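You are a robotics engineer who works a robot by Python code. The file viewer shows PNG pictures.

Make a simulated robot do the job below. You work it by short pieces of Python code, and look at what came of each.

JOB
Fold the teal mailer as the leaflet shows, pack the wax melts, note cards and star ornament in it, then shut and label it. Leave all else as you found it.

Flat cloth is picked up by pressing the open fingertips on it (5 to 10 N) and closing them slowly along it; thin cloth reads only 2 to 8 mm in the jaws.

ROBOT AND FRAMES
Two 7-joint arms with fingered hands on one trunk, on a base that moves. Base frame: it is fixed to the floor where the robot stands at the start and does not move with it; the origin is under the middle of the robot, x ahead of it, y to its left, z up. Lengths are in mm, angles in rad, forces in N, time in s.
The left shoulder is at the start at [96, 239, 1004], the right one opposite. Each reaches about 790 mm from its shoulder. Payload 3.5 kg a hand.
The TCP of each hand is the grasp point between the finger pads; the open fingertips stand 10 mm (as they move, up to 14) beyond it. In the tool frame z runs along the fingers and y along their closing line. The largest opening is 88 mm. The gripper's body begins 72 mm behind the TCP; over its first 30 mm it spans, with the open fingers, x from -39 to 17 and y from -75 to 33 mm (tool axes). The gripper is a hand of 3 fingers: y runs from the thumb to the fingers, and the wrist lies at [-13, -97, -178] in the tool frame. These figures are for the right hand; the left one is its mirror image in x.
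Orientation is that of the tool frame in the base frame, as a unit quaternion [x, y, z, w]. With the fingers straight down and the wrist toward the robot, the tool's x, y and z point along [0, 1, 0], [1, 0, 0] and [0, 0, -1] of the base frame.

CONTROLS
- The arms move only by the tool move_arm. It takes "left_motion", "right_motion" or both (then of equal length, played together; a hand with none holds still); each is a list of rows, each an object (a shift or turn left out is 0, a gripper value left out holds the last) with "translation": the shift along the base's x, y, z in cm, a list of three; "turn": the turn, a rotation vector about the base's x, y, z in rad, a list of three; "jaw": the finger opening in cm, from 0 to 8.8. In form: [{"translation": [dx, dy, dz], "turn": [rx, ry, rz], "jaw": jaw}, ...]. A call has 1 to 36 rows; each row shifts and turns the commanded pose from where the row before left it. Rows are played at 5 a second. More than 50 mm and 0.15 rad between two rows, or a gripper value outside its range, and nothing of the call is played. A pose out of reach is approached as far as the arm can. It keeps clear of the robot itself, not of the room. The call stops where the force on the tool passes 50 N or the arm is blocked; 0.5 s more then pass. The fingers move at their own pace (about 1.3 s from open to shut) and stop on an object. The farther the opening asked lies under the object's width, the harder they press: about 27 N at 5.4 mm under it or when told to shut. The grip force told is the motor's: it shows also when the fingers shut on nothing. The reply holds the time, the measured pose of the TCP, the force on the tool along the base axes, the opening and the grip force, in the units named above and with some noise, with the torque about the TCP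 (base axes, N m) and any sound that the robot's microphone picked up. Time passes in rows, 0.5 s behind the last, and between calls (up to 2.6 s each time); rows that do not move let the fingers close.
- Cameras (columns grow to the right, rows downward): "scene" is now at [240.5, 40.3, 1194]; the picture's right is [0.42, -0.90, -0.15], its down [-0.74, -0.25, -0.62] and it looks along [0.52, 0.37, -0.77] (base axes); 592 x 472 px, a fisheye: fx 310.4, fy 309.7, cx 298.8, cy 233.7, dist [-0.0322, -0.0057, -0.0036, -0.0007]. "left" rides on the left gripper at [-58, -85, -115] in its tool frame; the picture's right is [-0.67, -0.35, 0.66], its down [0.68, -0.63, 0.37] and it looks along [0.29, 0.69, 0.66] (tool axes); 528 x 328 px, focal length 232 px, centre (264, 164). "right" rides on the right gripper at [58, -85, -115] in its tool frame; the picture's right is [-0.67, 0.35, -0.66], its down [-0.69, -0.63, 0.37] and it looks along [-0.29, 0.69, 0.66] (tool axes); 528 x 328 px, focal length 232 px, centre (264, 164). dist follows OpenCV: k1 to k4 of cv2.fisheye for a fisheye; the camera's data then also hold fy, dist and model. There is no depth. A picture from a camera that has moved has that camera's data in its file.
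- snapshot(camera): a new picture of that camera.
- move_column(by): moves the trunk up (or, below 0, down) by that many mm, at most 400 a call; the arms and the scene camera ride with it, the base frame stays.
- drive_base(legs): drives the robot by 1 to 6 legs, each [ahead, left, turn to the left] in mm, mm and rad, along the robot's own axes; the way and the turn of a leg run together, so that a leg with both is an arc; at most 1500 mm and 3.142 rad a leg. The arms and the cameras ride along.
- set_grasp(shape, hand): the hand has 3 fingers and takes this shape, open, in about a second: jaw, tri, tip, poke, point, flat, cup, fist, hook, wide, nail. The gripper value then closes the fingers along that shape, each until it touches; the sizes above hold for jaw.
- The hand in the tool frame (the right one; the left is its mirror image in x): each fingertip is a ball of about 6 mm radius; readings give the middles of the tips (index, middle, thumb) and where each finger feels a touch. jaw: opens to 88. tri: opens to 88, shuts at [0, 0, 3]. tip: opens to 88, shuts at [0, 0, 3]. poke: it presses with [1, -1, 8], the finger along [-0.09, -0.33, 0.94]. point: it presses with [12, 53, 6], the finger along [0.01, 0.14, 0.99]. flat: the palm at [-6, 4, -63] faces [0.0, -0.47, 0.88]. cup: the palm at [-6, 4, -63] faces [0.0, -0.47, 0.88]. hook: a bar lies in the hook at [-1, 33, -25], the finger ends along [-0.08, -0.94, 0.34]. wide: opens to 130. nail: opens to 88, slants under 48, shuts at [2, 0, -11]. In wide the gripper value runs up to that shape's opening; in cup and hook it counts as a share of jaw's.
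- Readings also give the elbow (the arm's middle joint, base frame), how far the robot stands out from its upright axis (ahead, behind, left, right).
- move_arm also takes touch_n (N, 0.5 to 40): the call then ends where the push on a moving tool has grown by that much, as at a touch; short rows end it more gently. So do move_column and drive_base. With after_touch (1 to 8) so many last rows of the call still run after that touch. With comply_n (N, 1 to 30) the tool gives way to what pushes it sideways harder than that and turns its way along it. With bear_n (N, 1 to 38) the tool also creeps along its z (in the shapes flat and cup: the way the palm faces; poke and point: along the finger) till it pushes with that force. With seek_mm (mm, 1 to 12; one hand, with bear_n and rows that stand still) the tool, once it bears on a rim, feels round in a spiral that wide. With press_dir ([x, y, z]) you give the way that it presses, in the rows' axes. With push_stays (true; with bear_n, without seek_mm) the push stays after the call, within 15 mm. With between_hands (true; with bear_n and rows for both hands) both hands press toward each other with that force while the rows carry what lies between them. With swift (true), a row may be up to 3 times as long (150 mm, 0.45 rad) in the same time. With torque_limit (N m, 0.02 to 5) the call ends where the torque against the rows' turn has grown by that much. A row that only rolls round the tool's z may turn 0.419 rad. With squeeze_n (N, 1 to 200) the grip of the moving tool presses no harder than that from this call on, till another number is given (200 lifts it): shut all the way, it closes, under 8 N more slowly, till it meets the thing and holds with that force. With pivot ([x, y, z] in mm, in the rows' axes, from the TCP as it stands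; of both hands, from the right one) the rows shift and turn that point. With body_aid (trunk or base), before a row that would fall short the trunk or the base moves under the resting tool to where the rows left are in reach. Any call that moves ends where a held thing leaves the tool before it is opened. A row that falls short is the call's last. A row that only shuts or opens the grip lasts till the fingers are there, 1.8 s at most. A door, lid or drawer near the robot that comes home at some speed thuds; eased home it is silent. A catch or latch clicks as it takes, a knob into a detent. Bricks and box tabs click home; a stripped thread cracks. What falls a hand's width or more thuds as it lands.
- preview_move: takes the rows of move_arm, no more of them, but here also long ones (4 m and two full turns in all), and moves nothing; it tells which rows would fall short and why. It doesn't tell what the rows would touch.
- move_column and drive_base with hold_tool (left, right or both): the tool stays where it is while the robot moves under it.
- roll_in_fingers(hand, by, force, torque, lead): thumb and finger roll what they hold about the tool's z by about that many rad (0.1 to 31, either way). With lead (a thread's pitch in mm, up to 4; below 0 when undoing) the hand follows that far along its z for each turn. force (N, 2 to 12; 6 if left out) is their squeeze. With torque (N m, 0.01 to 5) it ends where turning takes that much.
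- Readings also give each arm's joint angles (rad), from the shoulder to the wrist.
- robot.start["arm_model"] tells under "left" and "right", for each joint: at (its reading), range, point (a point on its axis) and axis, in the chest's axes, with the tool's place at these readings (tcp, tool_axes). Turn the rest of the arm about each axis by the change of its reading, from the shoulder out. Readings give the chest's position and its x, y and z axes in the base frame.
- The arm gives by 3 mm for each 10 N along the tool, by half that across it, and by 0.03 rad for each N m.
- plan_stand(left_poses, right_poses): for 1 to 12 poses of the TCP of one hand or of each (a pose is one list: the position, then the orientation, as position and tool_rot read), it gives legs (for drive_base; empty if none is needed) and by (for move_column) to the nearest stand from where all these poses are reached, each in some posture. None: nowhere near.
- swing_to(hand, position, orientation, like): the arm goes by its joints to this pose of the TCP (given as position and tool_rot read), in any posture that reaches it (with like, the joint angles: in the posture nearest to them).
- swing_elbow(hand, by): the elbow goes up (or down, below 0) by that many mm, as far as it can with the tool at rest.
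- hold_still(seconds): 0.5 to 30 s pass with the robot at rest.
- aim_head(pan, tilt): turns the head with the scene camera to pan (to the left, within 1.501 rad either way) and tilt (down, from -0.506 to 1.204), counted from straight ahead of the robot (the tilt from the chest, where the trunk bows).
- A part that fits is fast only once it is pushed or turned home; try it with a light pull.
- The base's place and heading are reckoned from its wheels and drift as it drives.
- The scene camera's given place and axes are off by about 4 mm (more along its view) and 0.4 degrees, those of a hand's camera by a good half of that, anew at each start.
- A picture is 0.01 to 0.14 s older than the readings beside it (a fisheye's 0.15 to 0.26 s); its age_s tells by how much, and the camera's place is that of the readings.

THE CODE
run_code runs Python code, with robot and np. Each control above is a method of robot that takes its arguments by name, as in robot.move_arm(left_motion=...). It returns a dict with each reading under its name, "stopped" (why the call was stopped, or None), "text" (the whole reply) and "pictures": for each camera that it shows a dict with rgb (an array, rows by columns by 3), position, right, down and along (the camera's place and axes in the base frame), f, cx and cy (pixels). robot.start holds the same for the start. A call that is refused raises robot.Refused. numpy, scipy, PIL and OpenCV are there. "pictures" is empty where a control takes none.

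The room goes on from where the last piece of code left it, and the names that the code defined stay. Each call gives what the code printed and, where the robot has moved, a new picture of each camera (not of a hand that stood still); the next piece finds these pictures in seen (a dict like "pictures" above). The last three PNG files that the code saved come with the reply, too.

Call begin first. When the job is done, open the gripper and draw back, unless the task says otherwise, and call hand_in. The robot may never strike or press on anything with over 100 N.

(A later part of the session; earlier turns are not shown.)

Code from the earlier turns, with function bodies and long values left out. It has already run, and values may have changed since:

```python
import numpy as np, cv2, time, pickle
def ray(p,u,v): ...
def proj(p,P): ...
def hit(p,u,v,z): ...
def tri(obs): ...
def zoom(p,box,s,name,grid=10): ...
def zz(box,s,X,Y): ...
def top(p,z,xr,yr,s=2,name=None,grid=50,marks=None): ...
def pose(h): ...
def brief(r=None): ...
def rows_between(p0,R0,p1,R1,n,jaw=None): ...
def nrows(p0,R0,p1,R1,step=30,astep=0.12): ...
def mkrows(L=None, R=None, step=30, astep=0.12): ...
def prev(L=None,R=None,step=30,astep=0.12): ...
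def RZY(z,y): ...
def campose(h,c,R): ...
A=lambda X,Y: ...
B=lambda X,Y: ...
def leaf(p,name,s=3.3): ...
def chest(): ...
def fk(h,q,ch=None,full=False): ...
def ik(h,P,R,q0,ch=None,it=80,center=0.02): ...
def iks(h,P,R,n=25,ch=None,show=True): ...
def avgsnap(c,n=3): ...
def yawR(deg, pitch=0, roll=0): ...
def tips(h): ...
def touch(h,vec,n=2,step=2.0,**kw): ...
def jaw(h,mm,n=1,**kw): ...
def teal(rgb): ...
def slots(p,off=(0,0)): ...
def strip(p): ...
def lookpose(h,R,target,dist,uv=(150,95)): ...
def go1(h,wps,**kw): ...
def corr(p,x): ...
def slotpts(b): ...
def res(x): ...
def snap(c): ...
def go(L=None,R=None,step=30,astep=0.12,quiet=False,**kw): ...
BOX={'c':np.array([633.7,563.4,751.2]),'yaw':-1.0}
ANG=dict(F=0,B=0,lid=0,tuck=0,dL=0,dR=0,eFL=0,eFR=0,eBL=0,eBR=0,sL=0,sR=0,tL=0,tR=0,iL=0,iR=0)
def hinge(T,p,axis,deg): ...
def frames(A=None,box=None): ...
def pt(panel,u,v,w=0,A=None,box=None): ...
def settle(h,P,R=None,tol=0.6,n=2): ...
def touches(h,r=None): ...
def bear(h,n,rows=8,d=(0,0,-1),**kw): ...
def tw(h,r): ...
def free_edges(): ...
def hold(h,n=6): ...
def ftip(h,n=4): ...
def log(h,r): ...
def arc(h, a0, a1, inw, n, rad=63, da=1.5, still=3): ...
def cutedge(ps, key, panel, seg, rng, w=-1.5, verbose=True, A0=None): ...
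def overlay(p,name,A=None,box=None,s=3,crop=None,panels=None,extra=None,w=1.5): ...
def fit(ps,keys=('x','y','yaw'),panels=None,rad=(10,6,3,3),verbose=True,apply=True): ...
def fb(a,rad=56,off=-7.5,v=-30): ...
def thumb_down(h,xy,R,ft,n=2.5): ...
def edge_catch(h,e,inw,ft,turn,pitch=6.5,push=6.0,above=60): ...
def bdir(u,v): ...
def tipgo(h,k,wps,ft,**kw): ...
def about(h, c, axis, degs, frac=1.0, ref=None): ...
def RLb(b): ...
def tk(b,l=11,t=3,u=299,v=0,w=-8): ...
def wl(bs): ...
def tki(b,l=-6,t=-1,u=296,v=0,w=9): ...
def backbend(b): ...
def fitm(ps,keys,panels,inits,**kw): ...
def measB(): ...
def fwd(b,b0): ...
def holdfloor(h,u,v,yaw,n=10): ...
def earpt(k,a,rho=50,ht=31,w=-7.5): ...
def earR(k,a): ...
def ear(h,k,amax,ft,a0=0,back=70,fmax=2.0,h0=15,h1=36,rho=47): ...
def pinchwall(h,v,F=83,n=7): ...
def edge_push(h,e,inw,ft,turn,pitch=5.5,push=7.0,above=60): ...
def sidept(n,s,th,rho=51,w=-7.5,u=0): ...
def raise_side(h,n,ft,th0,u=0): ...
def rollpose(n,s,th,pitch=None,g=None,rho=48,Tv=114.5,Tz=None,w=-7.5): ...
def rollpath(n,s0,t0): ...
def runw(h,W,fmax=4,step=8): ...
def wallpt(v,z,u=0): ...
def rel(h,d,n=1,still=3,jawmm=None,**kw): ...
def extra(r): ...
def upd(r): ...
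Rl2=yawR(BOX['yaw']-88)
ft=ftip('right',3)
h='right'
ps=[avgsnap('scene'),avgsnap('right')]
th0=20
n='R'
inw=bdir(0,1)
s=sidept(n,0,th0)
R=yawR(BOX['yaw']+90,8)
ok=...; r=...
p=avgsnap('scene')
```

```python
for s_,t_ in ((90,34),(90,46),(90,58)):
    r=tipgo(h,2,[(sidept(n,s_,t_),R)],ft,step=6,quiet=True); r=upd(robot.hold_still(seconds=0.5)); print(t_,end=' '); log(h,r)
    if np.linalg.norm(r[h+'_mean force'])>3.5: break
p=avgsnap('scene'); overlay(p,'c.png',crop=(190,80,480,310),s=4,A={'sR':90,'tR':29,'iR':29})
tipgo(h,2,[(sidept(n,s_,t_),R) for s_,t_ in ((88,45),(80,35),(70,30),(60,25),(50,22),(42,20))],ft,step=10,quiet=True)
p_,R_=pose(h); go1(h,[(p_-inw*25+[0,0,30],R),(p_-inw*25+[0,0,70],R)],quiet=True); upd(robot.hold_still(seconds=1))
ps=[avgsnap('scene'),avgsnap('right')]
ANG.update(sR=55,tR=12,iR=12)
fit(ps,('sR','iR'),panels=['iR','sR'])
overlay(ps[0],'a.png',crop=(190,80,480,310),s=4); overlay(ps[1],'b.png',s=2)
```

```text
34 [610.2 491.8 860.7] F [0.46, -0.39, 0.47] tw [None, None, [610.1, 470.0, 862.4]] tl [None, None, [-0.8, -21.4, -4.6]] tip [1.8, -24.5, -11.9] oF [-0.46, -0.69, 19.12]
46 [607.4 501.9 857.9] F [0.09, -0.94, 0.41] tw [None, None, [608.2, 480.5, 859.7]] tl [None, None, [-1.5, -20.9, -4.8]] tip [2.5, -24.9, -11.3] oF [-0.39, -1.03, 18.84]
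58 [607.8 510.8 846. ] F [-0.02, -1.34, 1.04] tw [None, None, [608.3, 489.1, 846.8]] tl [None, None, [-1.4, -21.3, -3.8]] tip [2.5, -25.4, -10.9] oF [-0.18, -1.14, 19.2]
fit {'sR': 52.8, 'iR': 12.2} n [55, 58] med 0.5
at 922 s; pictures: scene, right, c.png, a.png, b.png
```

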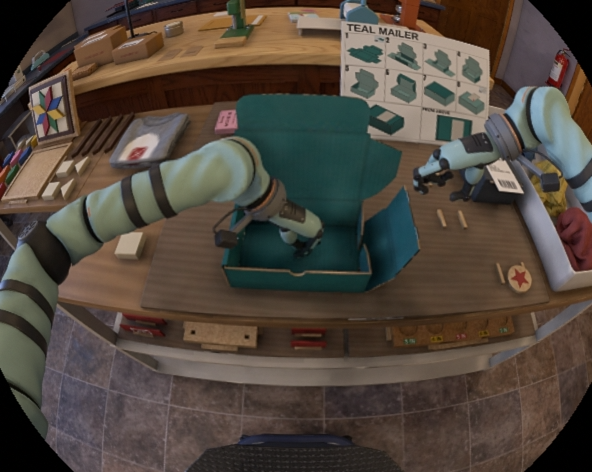

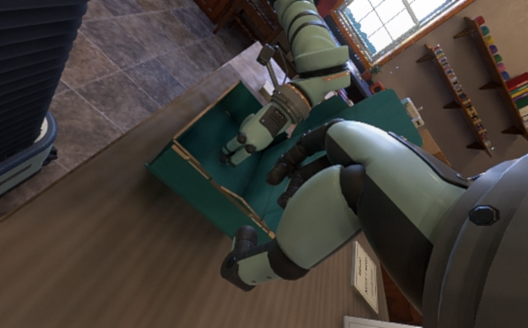

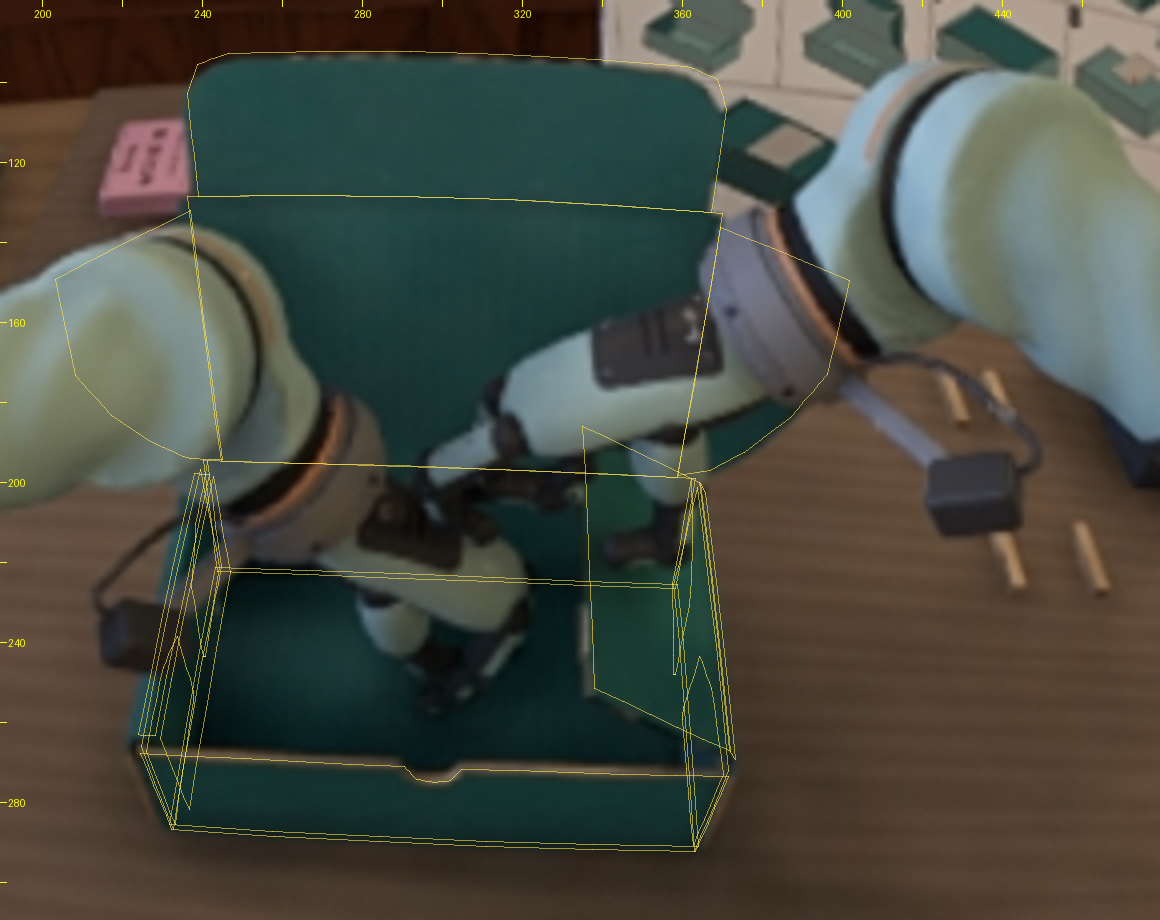

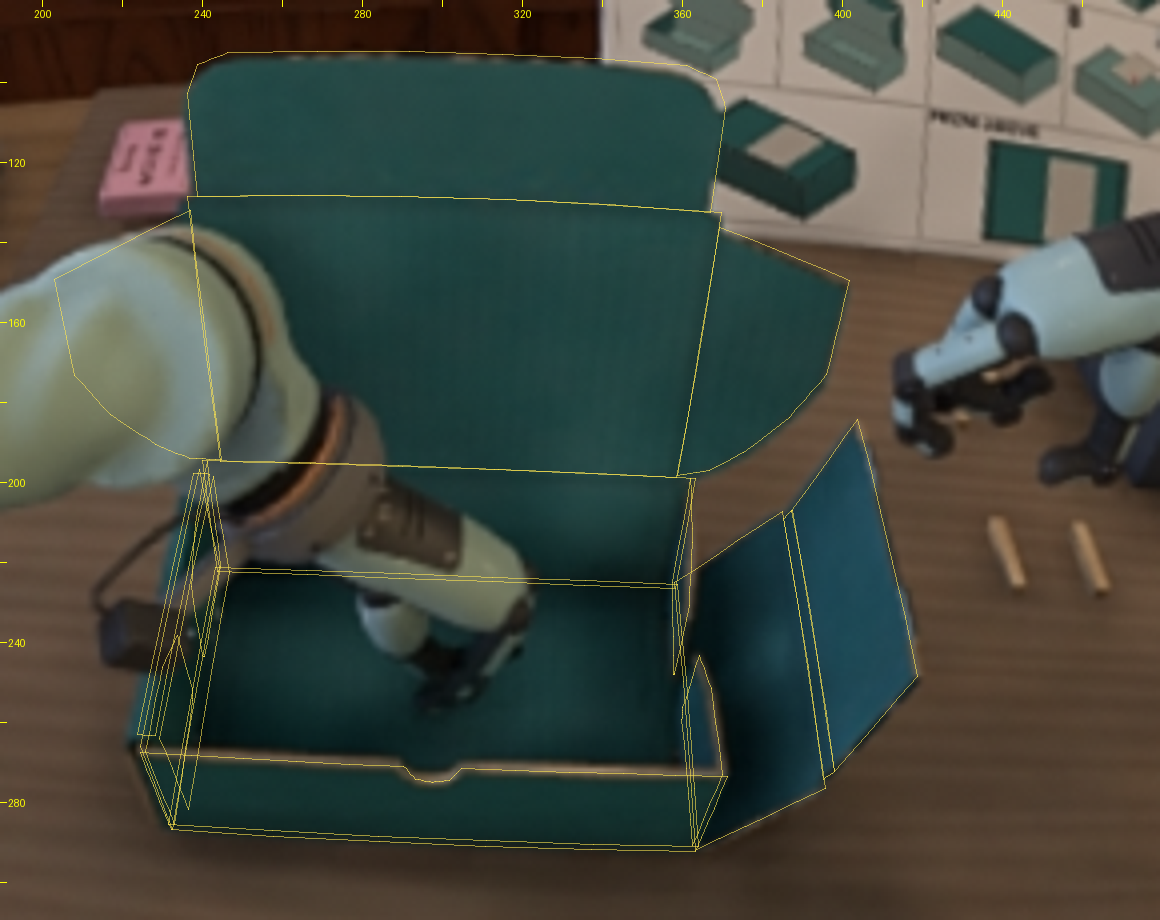

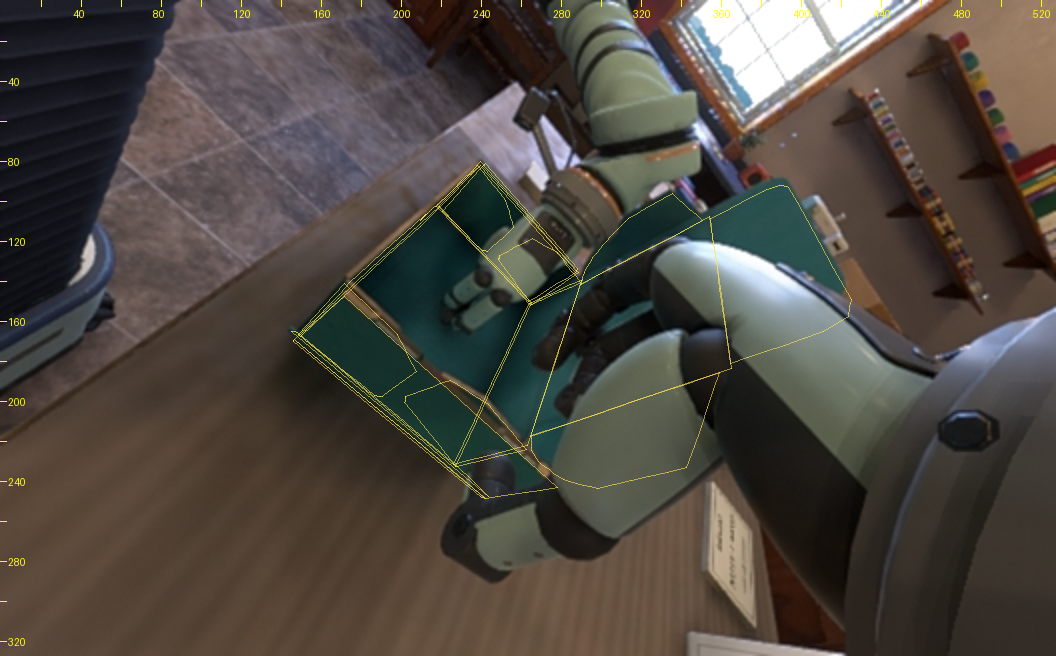

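```python
pl,Rl=pose('left'); hp=pt('floor',0,32)
go1('left',[(pl+[0,0,18],Rl2),([hp[0],hp[1],776],Rl2)],quiet=True); hold('left',14)
r=upd(robot.set_grasp(shape='jaw',hand='right')); jaw('right',56,3,squeeze_n=12); JW={h:56}
s0,t0=53,24
A_,B_=rollpath(n,s0,t0); st=rollpose(n,s0,t0,20,56,w=-22)[0]
print(pose(h)[0],st[0]); 
for w in A_+B_: print(w[0].round(1),w[2])
prev(R=[(st[0]-inw*20+[0,0,20],st[1]),st[:2]]+[w[:2] for w in A_+B_]);
```

```text
hold [611.5 576.9 756.4] [0.13, -2.06, 12.58] [[608.5, 580.9, 754.4], None, None] [-3.3, -7.3, -0.7]
[603.  359.4 903.1] [599.75 333.8  841.24]
[600.7 358.7 849.5] 56
[601.9 387.5 856.8] 56
[602.9 413.4 855.9] 56
[603.6 432.4 851. ] 56
[604.3 449.6 839.7] 56
[604.6 457.4 828.4] 56
[604.7 461.  818.9] 56.2
[604.8 462.4 811.5] 53.7
[604.8 462.1 803.5] 50.0
[604.7 460.  796.4] 44.6
[604.6 457.1 789.9] 38.4
[604.4 453.4 783.7] 31.1
[604.3 449.9 779.1] 23.8
[604.2 446.6 776. ] 17.2
every row is in reach
right fingertips at the last pose, as now bent (base frame): [[601.0, 480.0, 772.0], [615.0, 480.0, 772.0], [603.0, 412.0, 775.0]]
at 931 s; pictures: scene, right, left
```

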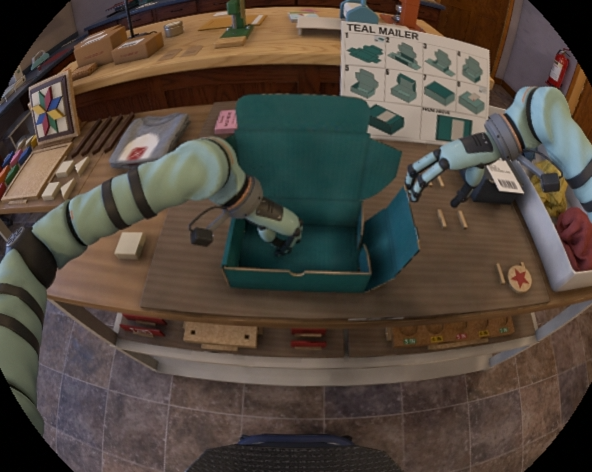

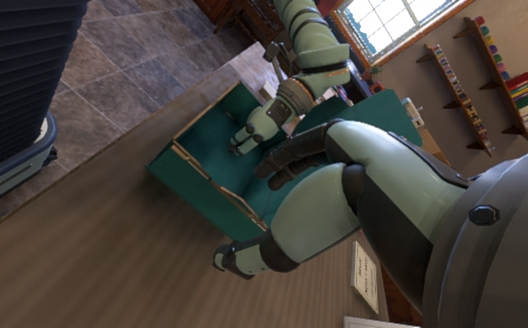

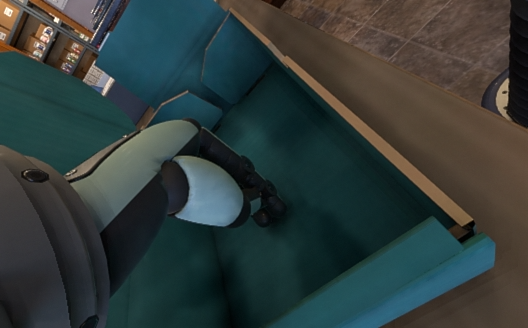

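```python
go1(h,[(np.array([st[0][0],st[0][1]-18,900]),st[1]),(st[0]-inw*10+[0,0,10],st[1]),st[:2]],quiet=True)
ok=runw(h,A_[:3]) and runw(h,A_[3:]) and runw(h,B_[:2])
p=avgsnap('scene'); overlay(p,'a.png',crop=(190,80,480,310),s=4,A={'sR':90,'tR':50,'iR':50})
```

```text
[604.3 413.6 856.7] gap 56.3 gf 0.1 F [-0.18, -0.3, 0.57] [[597.4, 451.1, 859.9], None, None] oF [0.49, -2.7, 13.44]
[604.9 456.7 828.3] gap 56.7 gf 0.1 F [0.11, -0.88, 2.15] [None, [614.4, 491.5, 837.0], None] oF [-0.04, -2.18, 13.67]
[606.3 463.8 811. ] gap 57.3 gf 0.2 F [0.5, 0.41, 1.5] [None, [617.6, 499.3, 811.4], None] oF [-0.02, -2.76, 13.54]
at 942 s; pictures: scene, right, a.png
```

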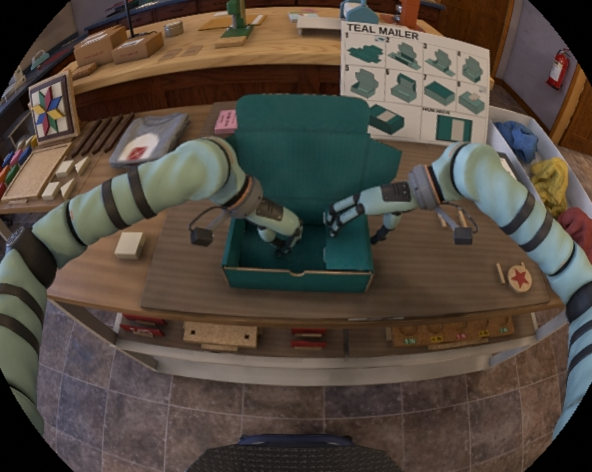

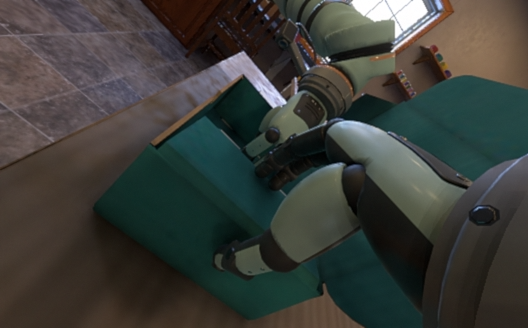

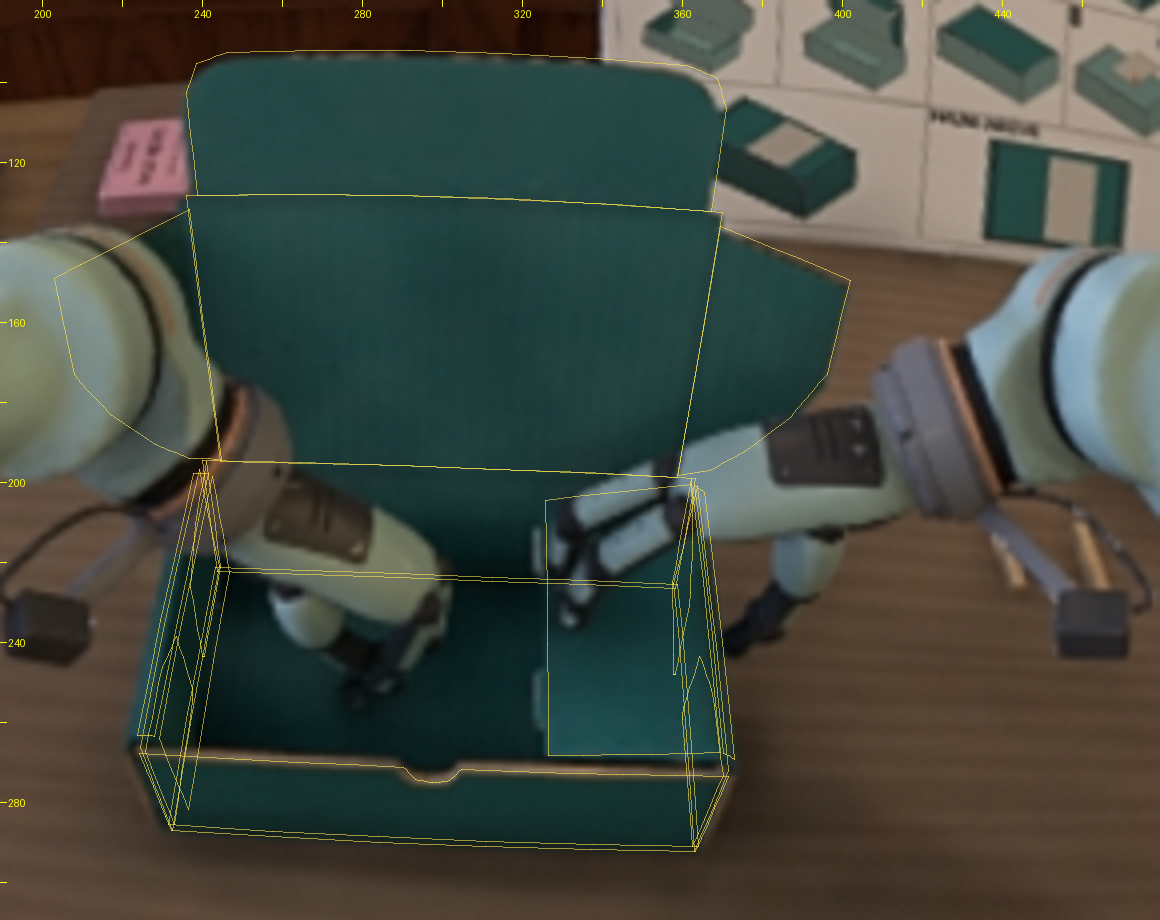

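```python
ok=runw(h,B_[2:4]) and runw(h,B_[4:6]) and runw(h,B_[6:7])
p=avgsnap('left'); zoom(p,(100,0,330,180),5,'a.png')
```

```text
[603.1 460.9 795.9] gap 45.3 gf 0.1 F [-0.03, 0.47, 1.91] [None, [615.3, 488.9, 787.5], None] oF [0.45, -2.8, 13.88]
[604.4 453.6 784.7] gap 28.5 gf 2.1 F [0.63, -2.81, 2.93] [[600.7, 468.6, 780.1], [614.8, 469.0, 778.7], [603.5, 439.5, 782.5]] oF [0.02, -1.72, 12.66]
at 946 s; pictures: scene, right, a.png
```

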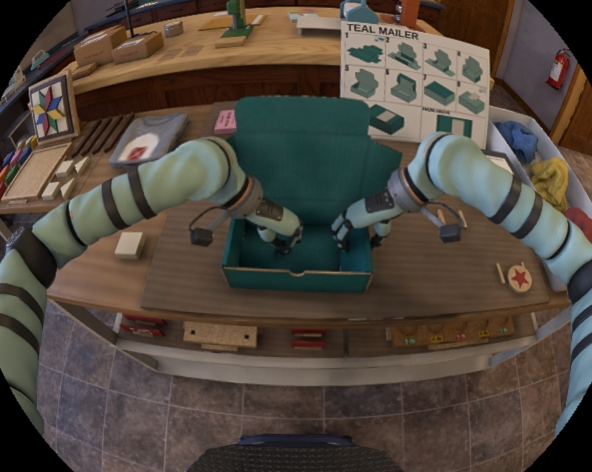

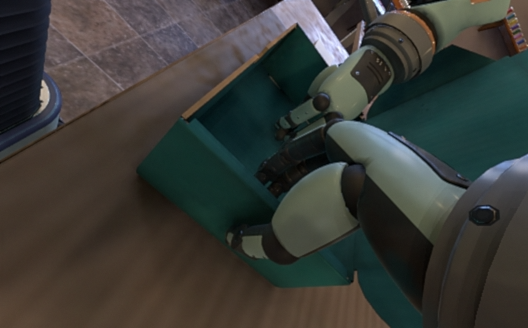

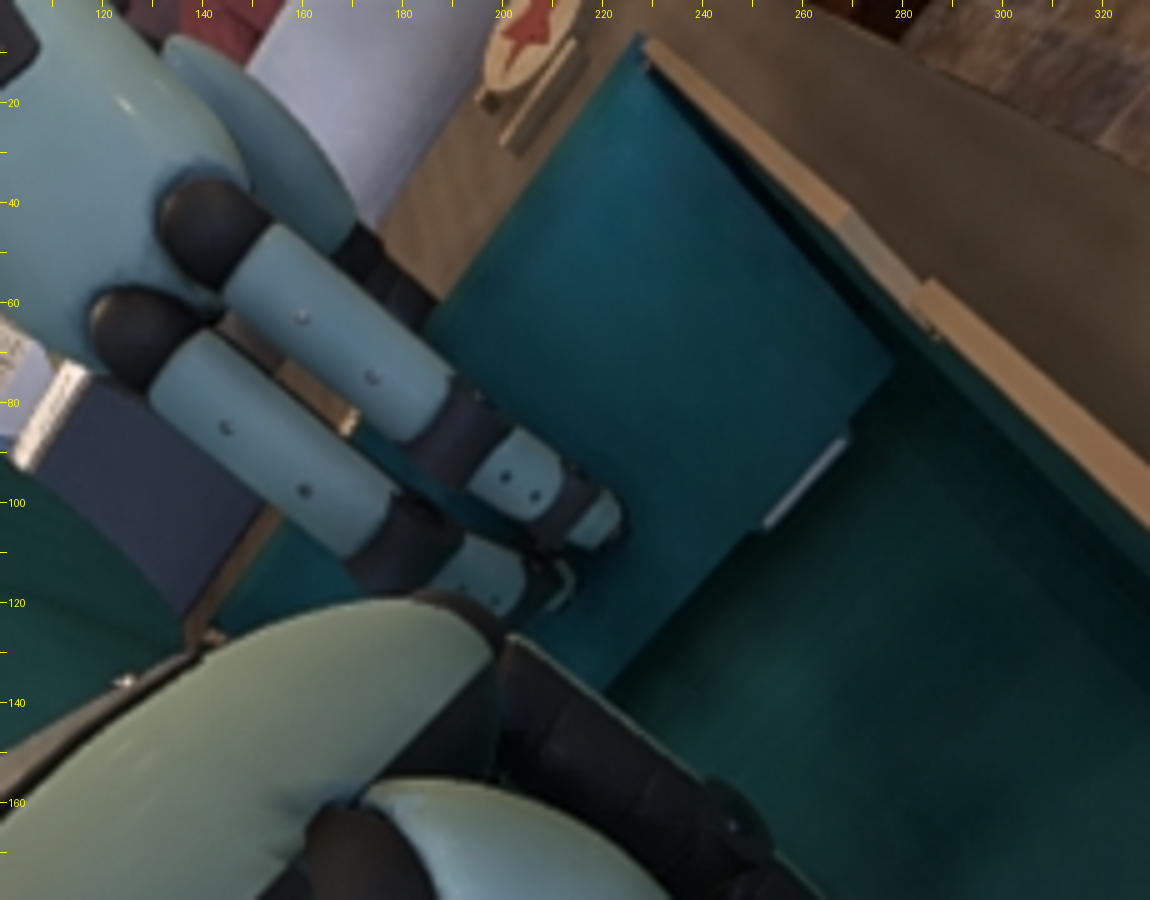

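```python
w=B_[6]; runw(h,[(w[0]-inw*1.5,w[1],w[2])])
Rw=yawR(BOX['yaw']+90,0)
runw(h,[(wallpt(-101,777,u=0),Rw,17)])
p=avgsnap('left'); zoom(p,(100,0,330,180),5,'a.png')
```

```text
[604.8 448.9 779.3] gap 23.5 gf 2.8 F [0.04, 0.82, 3.42] [[600.2, 462.1, 774.4], [614.4, 461.4, 773.9], [602.4, 437.4, 778.2]] oF [-1.04, -3.43, 12.91]
[603.9 447.3 779. ] gap 23.5 gf 11.7 F [-0.23, 3.34, 5.92] [[599.5, 461.8, 775.3], [613.7, 461.1, 775.1], [603.1, 439.0, 778.0]] oF [-1.99, -3.8, 13.73]
at 949 s; pictures: scene, right, a.png
```

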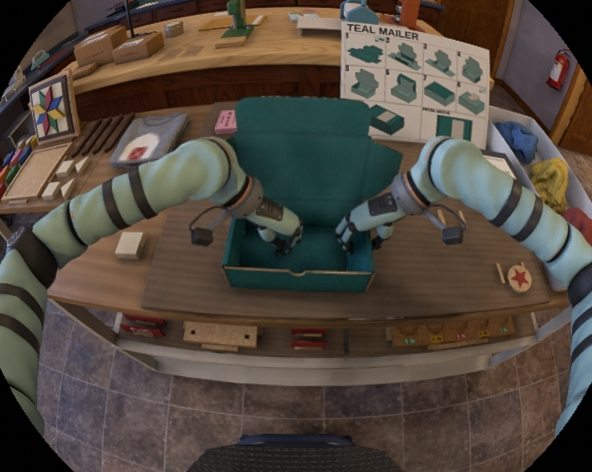

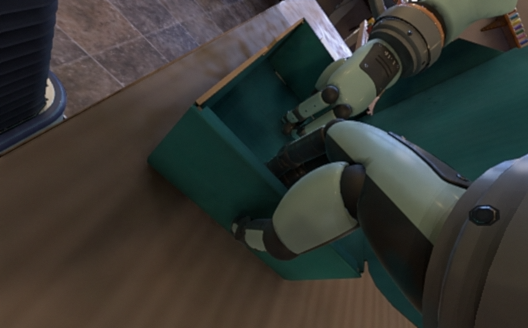

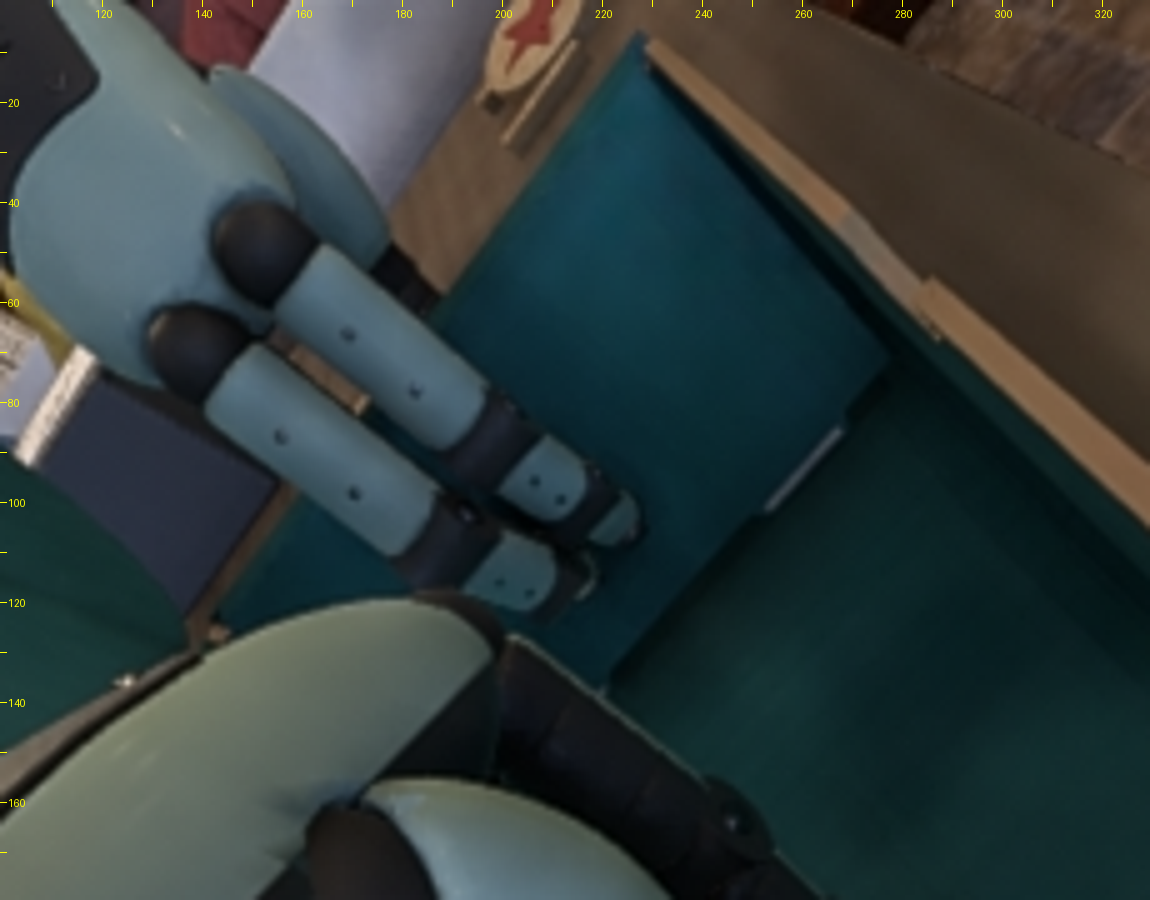

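```python
r=rel(h,[0,0.5,3],n=2)
r=rel(h,[0,-1,2],n=2,jawmm=9,squeeze_n=20,still=5); print(tw(h,r))
p=avgsnap('left'); zoom(p,(100,0,330,180),5,'a.png')
```

```text
[603.7 447.5 778.2] gap 23.0 gf 11.2 F [-0.02, 3.59, 0.81] oF [-2.5, -3.5, 13.47] []
[603.9 446.6 778.1] gap 18.4 gf 20.4 F [0.42, 4.3, 0.12] oF [-2.83, -3.55, 13.73] []
[[598.7, 458.5, 774.1], [613.9, 458.0, 774.2], [602.6, 439.3, 777.2]]
at 951 s; pictures: scene, right, a.png
```

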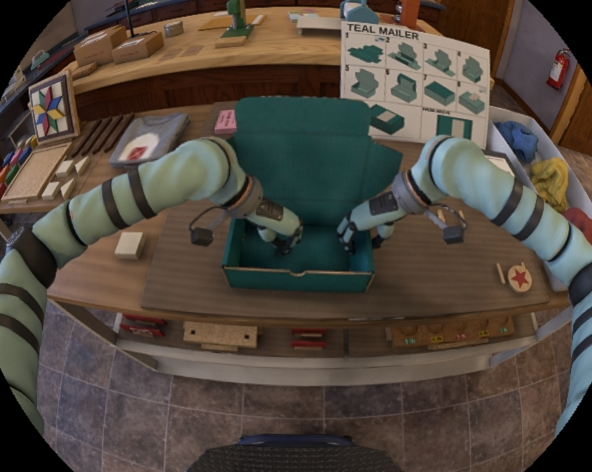

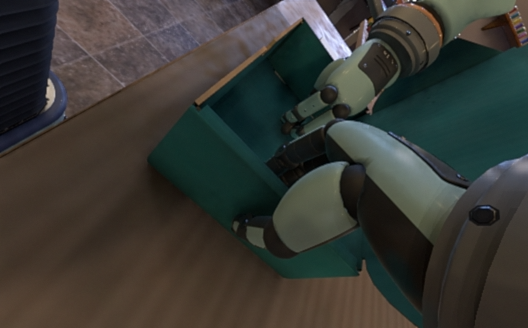

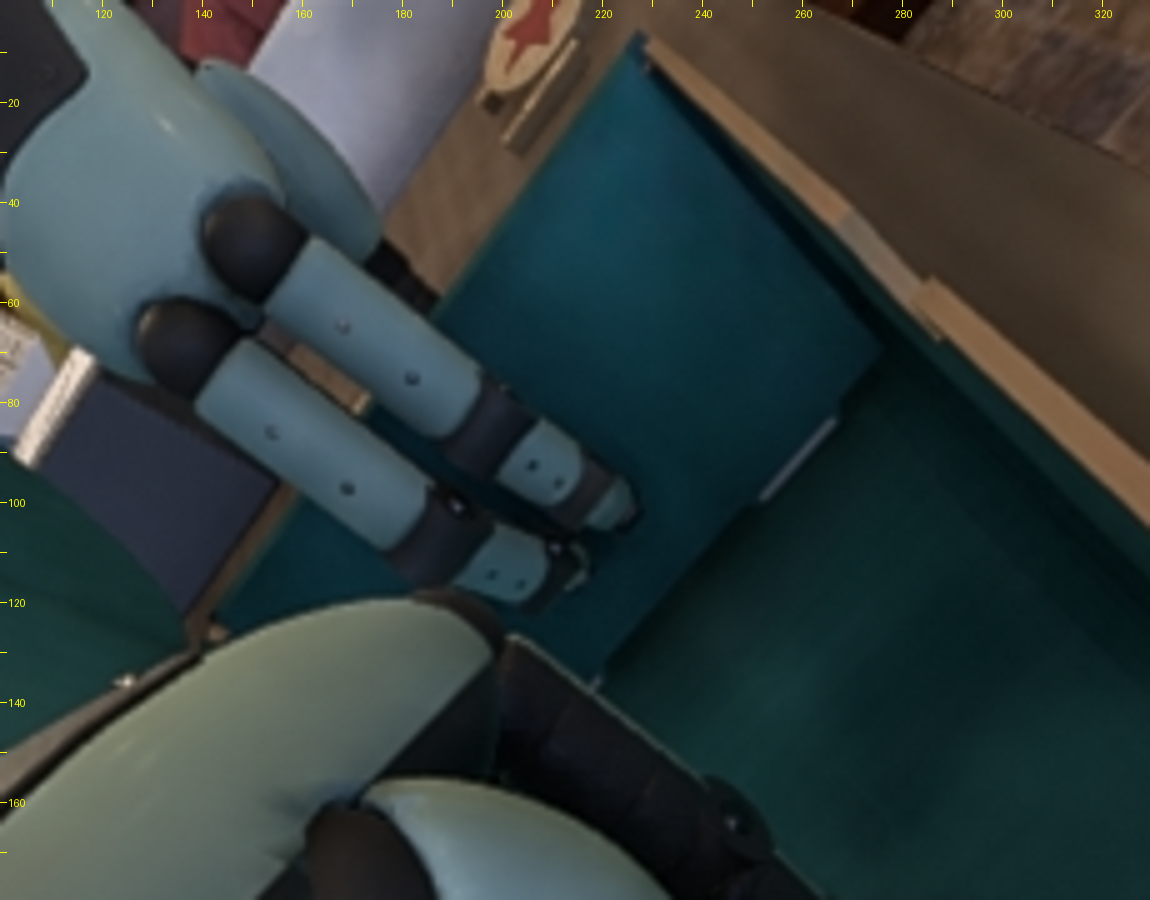

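```python
r=rel(h,[0,-0.5,2],n=2,jawmm=0,squeeze_n=200,still=6); print(tw(h,r)); print(r['text'])
p=avgsnap('left'); zoom(p,(100,0,330,180),5,'a.png')
```

```text
[605.  446.  783.1] gap 8.1 gf 27.0 F [-0.01, 0.52, 0.11] oF [-1.35, -1.56, 14.09] []
[[600.2, 450.9, 781.1], [613.1, 450.0, 781.3], [604.9, 441.3, 782.0]]
t: 955.7
left_position: [611.8, 577.4, 756.7]
left_tool_rot: [1.0, 0.0, 0.0, 0.0]
left_wrist_force: [-1.5, -1.6, 14.6]
left_mean force: [-1.35, -1.56, 14.09]
left_still pressing with: 14
left_moment: [0.04, 0.06, -0.02]
left_finger_gap: 0.1
left_gripper_force: 27.2
left_shape: jaw
left_fingertips: [[-3.8, -6.7, -2.0], [9.3, -4.8, -1.1], [1.3, 9.7, -4.3]]
left_touch: [[-4.7, -4.9, 1.9], -, -]
left_joint angles: [1.428, 0.824, -1.051, 1.681, 1.972, -1.223, -0.204]
left_elbow: [470.2, 918.8, 933.7]
right_position: [605.0, 446.0, 783.1]
right_tool_rot: [0.017, 1.0, 0.001, 0.001]
right_wrist_force: [0.7, 1.6, -0.4]
right_mean force: [-0.01, 0.52, 0.11]
right_moment: [0.01, -0.03, 0.0]
right_finger_gap: 8.1
right_gripper_force: 27.0
right_shape: jaw
right_fingertips: [[4.2, 7.9, 1.8], [-8.9, 9.2, 1.8], [0.3, -6.8, 1.0]]
right_touch: [[5.0, 4.7, 2.0], [-8.0, 4.3, 1.8], [-0.1, -4.7, 1.1]]
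right_joint angles: [1.278, 1.03, -0.852, 1.813, 2.079, -1.346, -0.225]
right_elbow: [429.8, 125.1, 933.8]
right joints allow a turn about the tool's z of: [2.094, -1.222]
trunk travel left (down, up): [-100.0, 354.0]
robot x, y, heading: [71.1, 549.4, 0.008]
stands out: [601.0, 244.0, 432.0, 499.0]
chest position: [149.9, 551.1, 1008.8]
chest axes: [[0.9452, 0.0033, -0.3266], [-0.0033, 1.0, 0.0005], [0.3266, 0.0006, 0.9452]]
head pan, tilt: [0.0, 0.602]
at 956 s; pictures: scene, right, a.png
```

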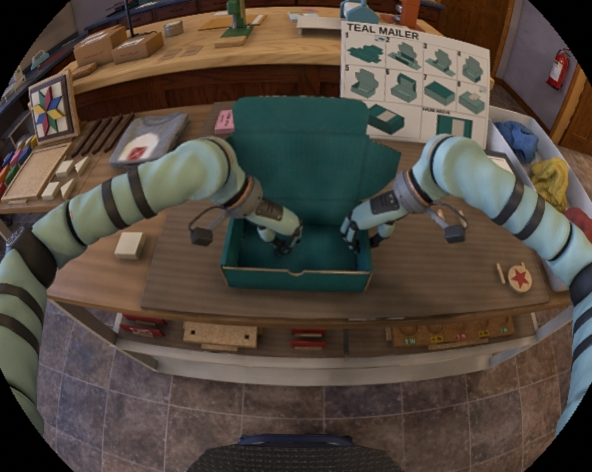

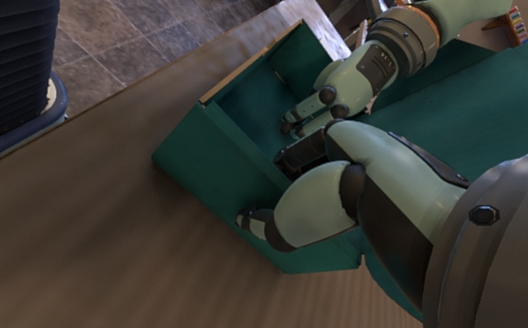

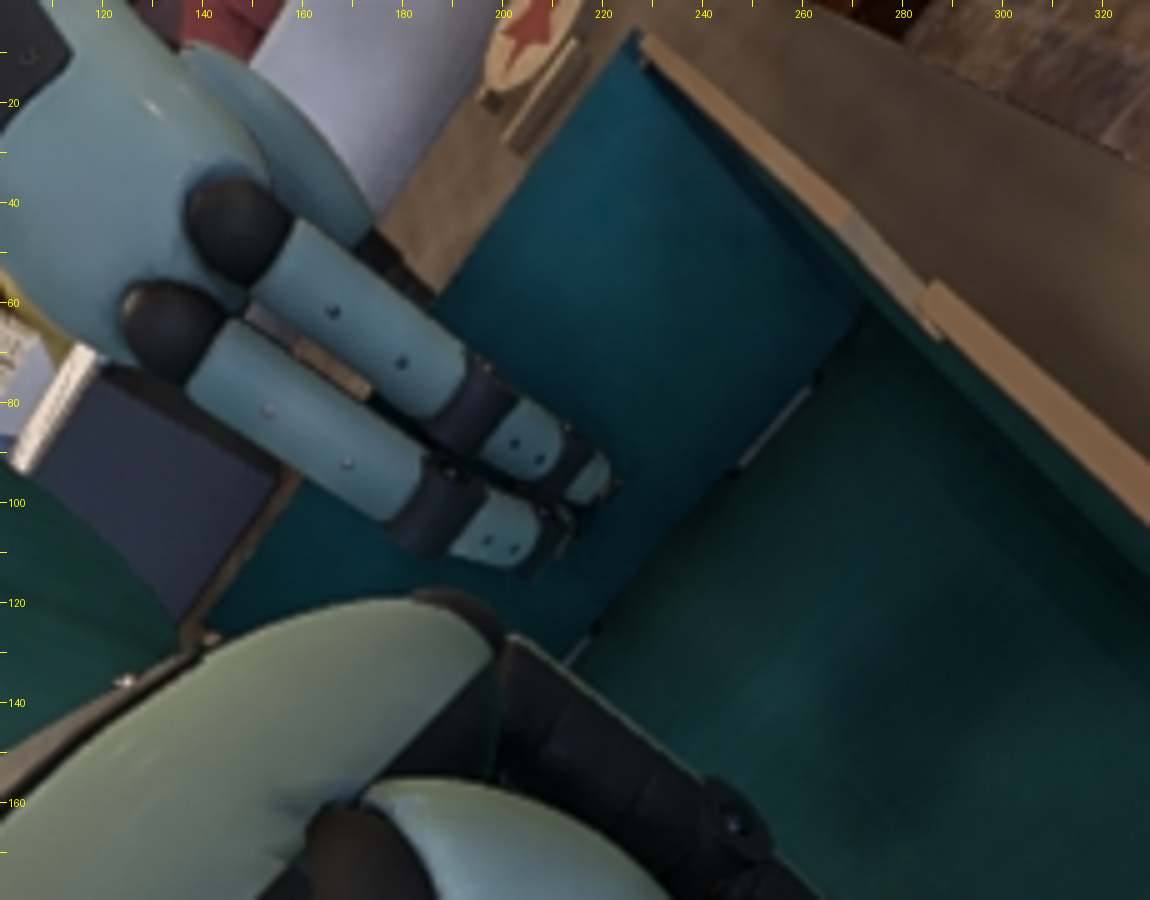

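```python
def snd(r): return [l for l in r['text'].split('\n') if any(w in l.lower() for w in ('sound','click','hear','thud','micro'))]
p0=avgsnap('left'); 
for d in ([0,0,-2],[0,0,-2],[0,0,2],[0,-1.5,1],[0,-1.5,0]):
    r=rel(h,d,n=2,still=4); print(snd(r),tw(h,r))
p1=avgsnap('left')
zoom(p0,(205,50,285,140),10,'a.png'); zoom(p1,(205,50,285,140),10,'b.png')
```

```text
[605.1 444.3 780.2] gap 8.2 gf 27.0 F [0.44, 2.09, -0.1] oF [-1.79, -2.33, 13.44] []
[] [[600.7, 448.6, 778.5], [615.2, 449.1, 778.7], [604.7, 440.2, 779.0]]
[604.8 444.7 779.8] gap 8.1 gf 27.0 F [-1.22, 2.3, 0.07] oF [-0.35, -2.47, 13.69] []
[] [[599.4, 450.2, 777.3], [617.0, 449.3, 777.8], [604.2, 441.0, 778.9]]
[605.  444.6 780. ] gap 8.5 gf 26.8 F [-1.17, 2.31, -0.12] oF [-0.54, -2.69, 13.7] []
[] [[600.9, 449.4, 778.5], [616.5, 448.3, 779.3], [604.4, 440.0, 779.0]]
[604.8 443.8 781.4] gap 7.9 gf 26.8 F [0.7, 5.34, 0.07] oF [-1.46, -3.49, 14.59] []
[] [[599.5, 449.9, 778.0], [608.9, 449.7, 779.9], [603.5, 440.2, 779.6]]
[604.7 442.6 782. ] gap 7.9 gf 27.2 F [1.02, 6.64, -0.04] oF [-1.07, -3.82, 14.67] []
[] [[599.1, 449.0, 778.8], [609.1, 448.7, 780.0], [602.7, 438.6, 779.9]]
at 962 s; pictures: scene, a.png, b.png
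```

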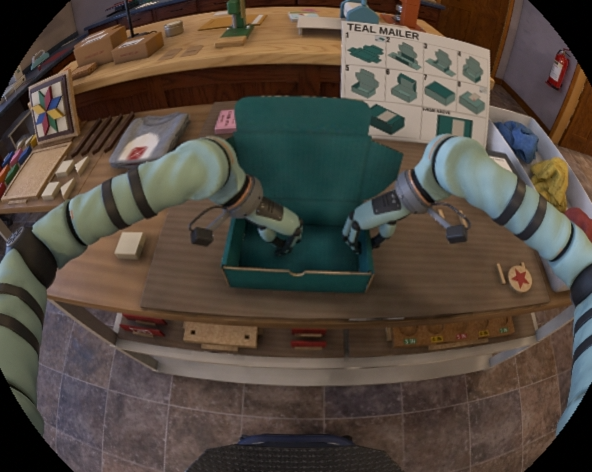

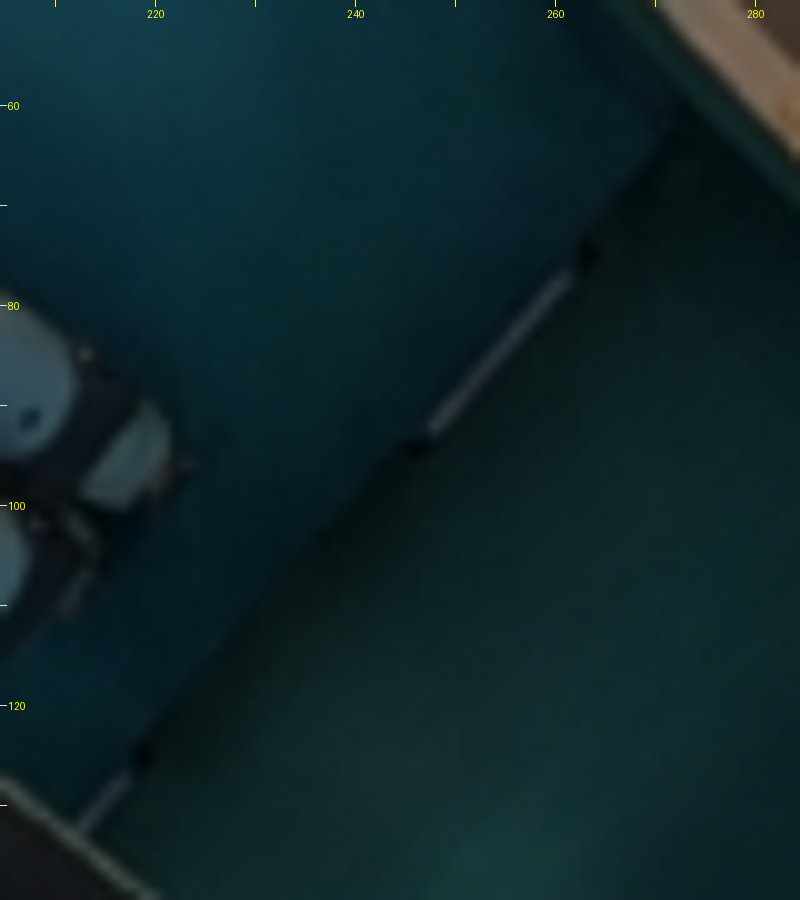

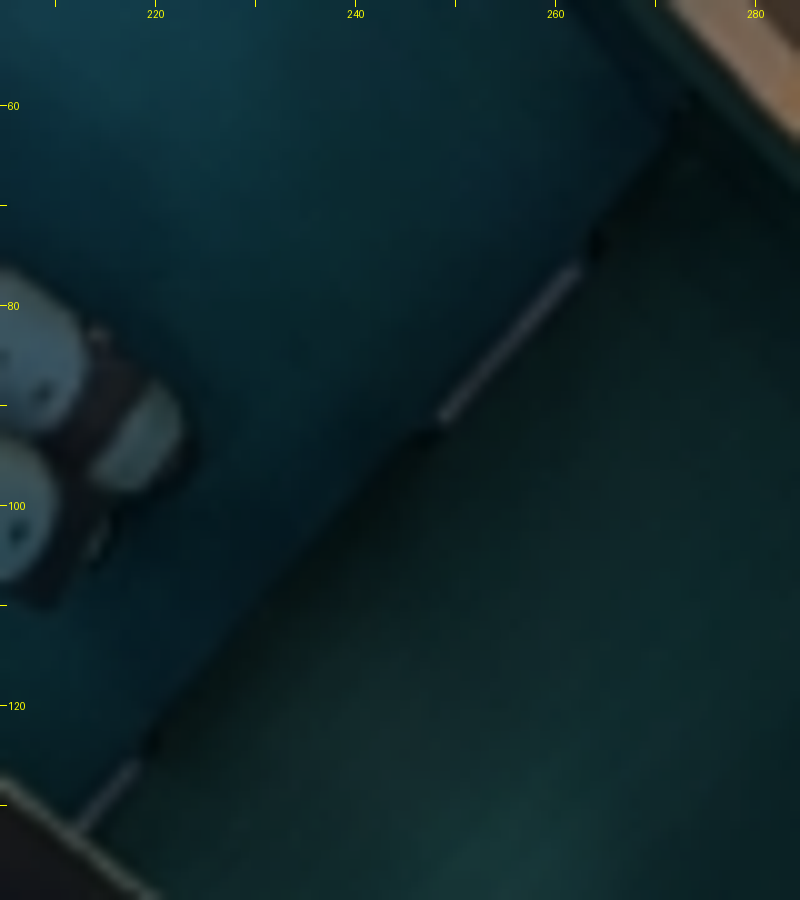

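```python
for d in ([0,3.5,-3],[0,0,-2],[0,0,-2]):
    r=rel(h,d,n=2,still=4); print(snd(r),tw(h,r))
    if r['right_mean force'][2]>5: break
p0=avgsnap('left'); 
r=rel(h,[0,0,2],n=1,still=2)
for g in (8,12,17,26):
    r=jaw(h,g,2); r=upd(robot.hold_still(seconds=0.5)); print(g,r[h+'_finger_gap'],r[h+'_gripper_force'],r[h+'_mean force'],tw(h,r))
p1=avgsnap('left')
zoom(p0,(205,50,285,140),10,'a.png'); zoom(p1,(205,50,285,140),10,'b.png')
```

```text
[603.  444.4 780.8] gap 7.9 gf 26.6 F [-0.82, -0.08, 0.34] oF [0.08, -2.39, 13.71] []
[] [[600.3, 449.3, 778.6], [613.2, 447.9, 778.9], [603.4, 439.0, 778.5]]
[605.5 445.1 778.9] gap 8.2 gf 27.3 F [-2.69, -0.01, 6.98] oF [1.81, -2.62, 13.19] []
[] [[602.1, 449.2, 777.7], [611.1, 449.7, 779.1], [604.8, 438.8, 776.8]]
[604.2 445.4 779.2] gap 8.0 gf 27.0 F [-0.47, 0.72, 2.6] oF [0.41, -2.63, 13.25] []
8 10.4 10.5 [-0.08, -1.42, 0.67] [[600.4, 449.8, 777.4], [613.7, 449.4, 778.1], [605.1, 441.1, 778.1]]
  >> ['heard: click, click']
  >> ['heard: click, click']
12 10.5 0.0 [0.05, -0.68, 0.89] [[600.5, 450.8, 775.8], [615.2, 450.2, 777.0], [604.6, 440.4, 777.8]]
17 16.1 0.1 [-0.16, -0.22, -0.19] [None, None, [605.1, 440.1, 777.2]]
26 24.4 0.0 [-0.3, 0.09, 0.46] None
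at 972 s; pictures: scene, right, a.png, b.png
```

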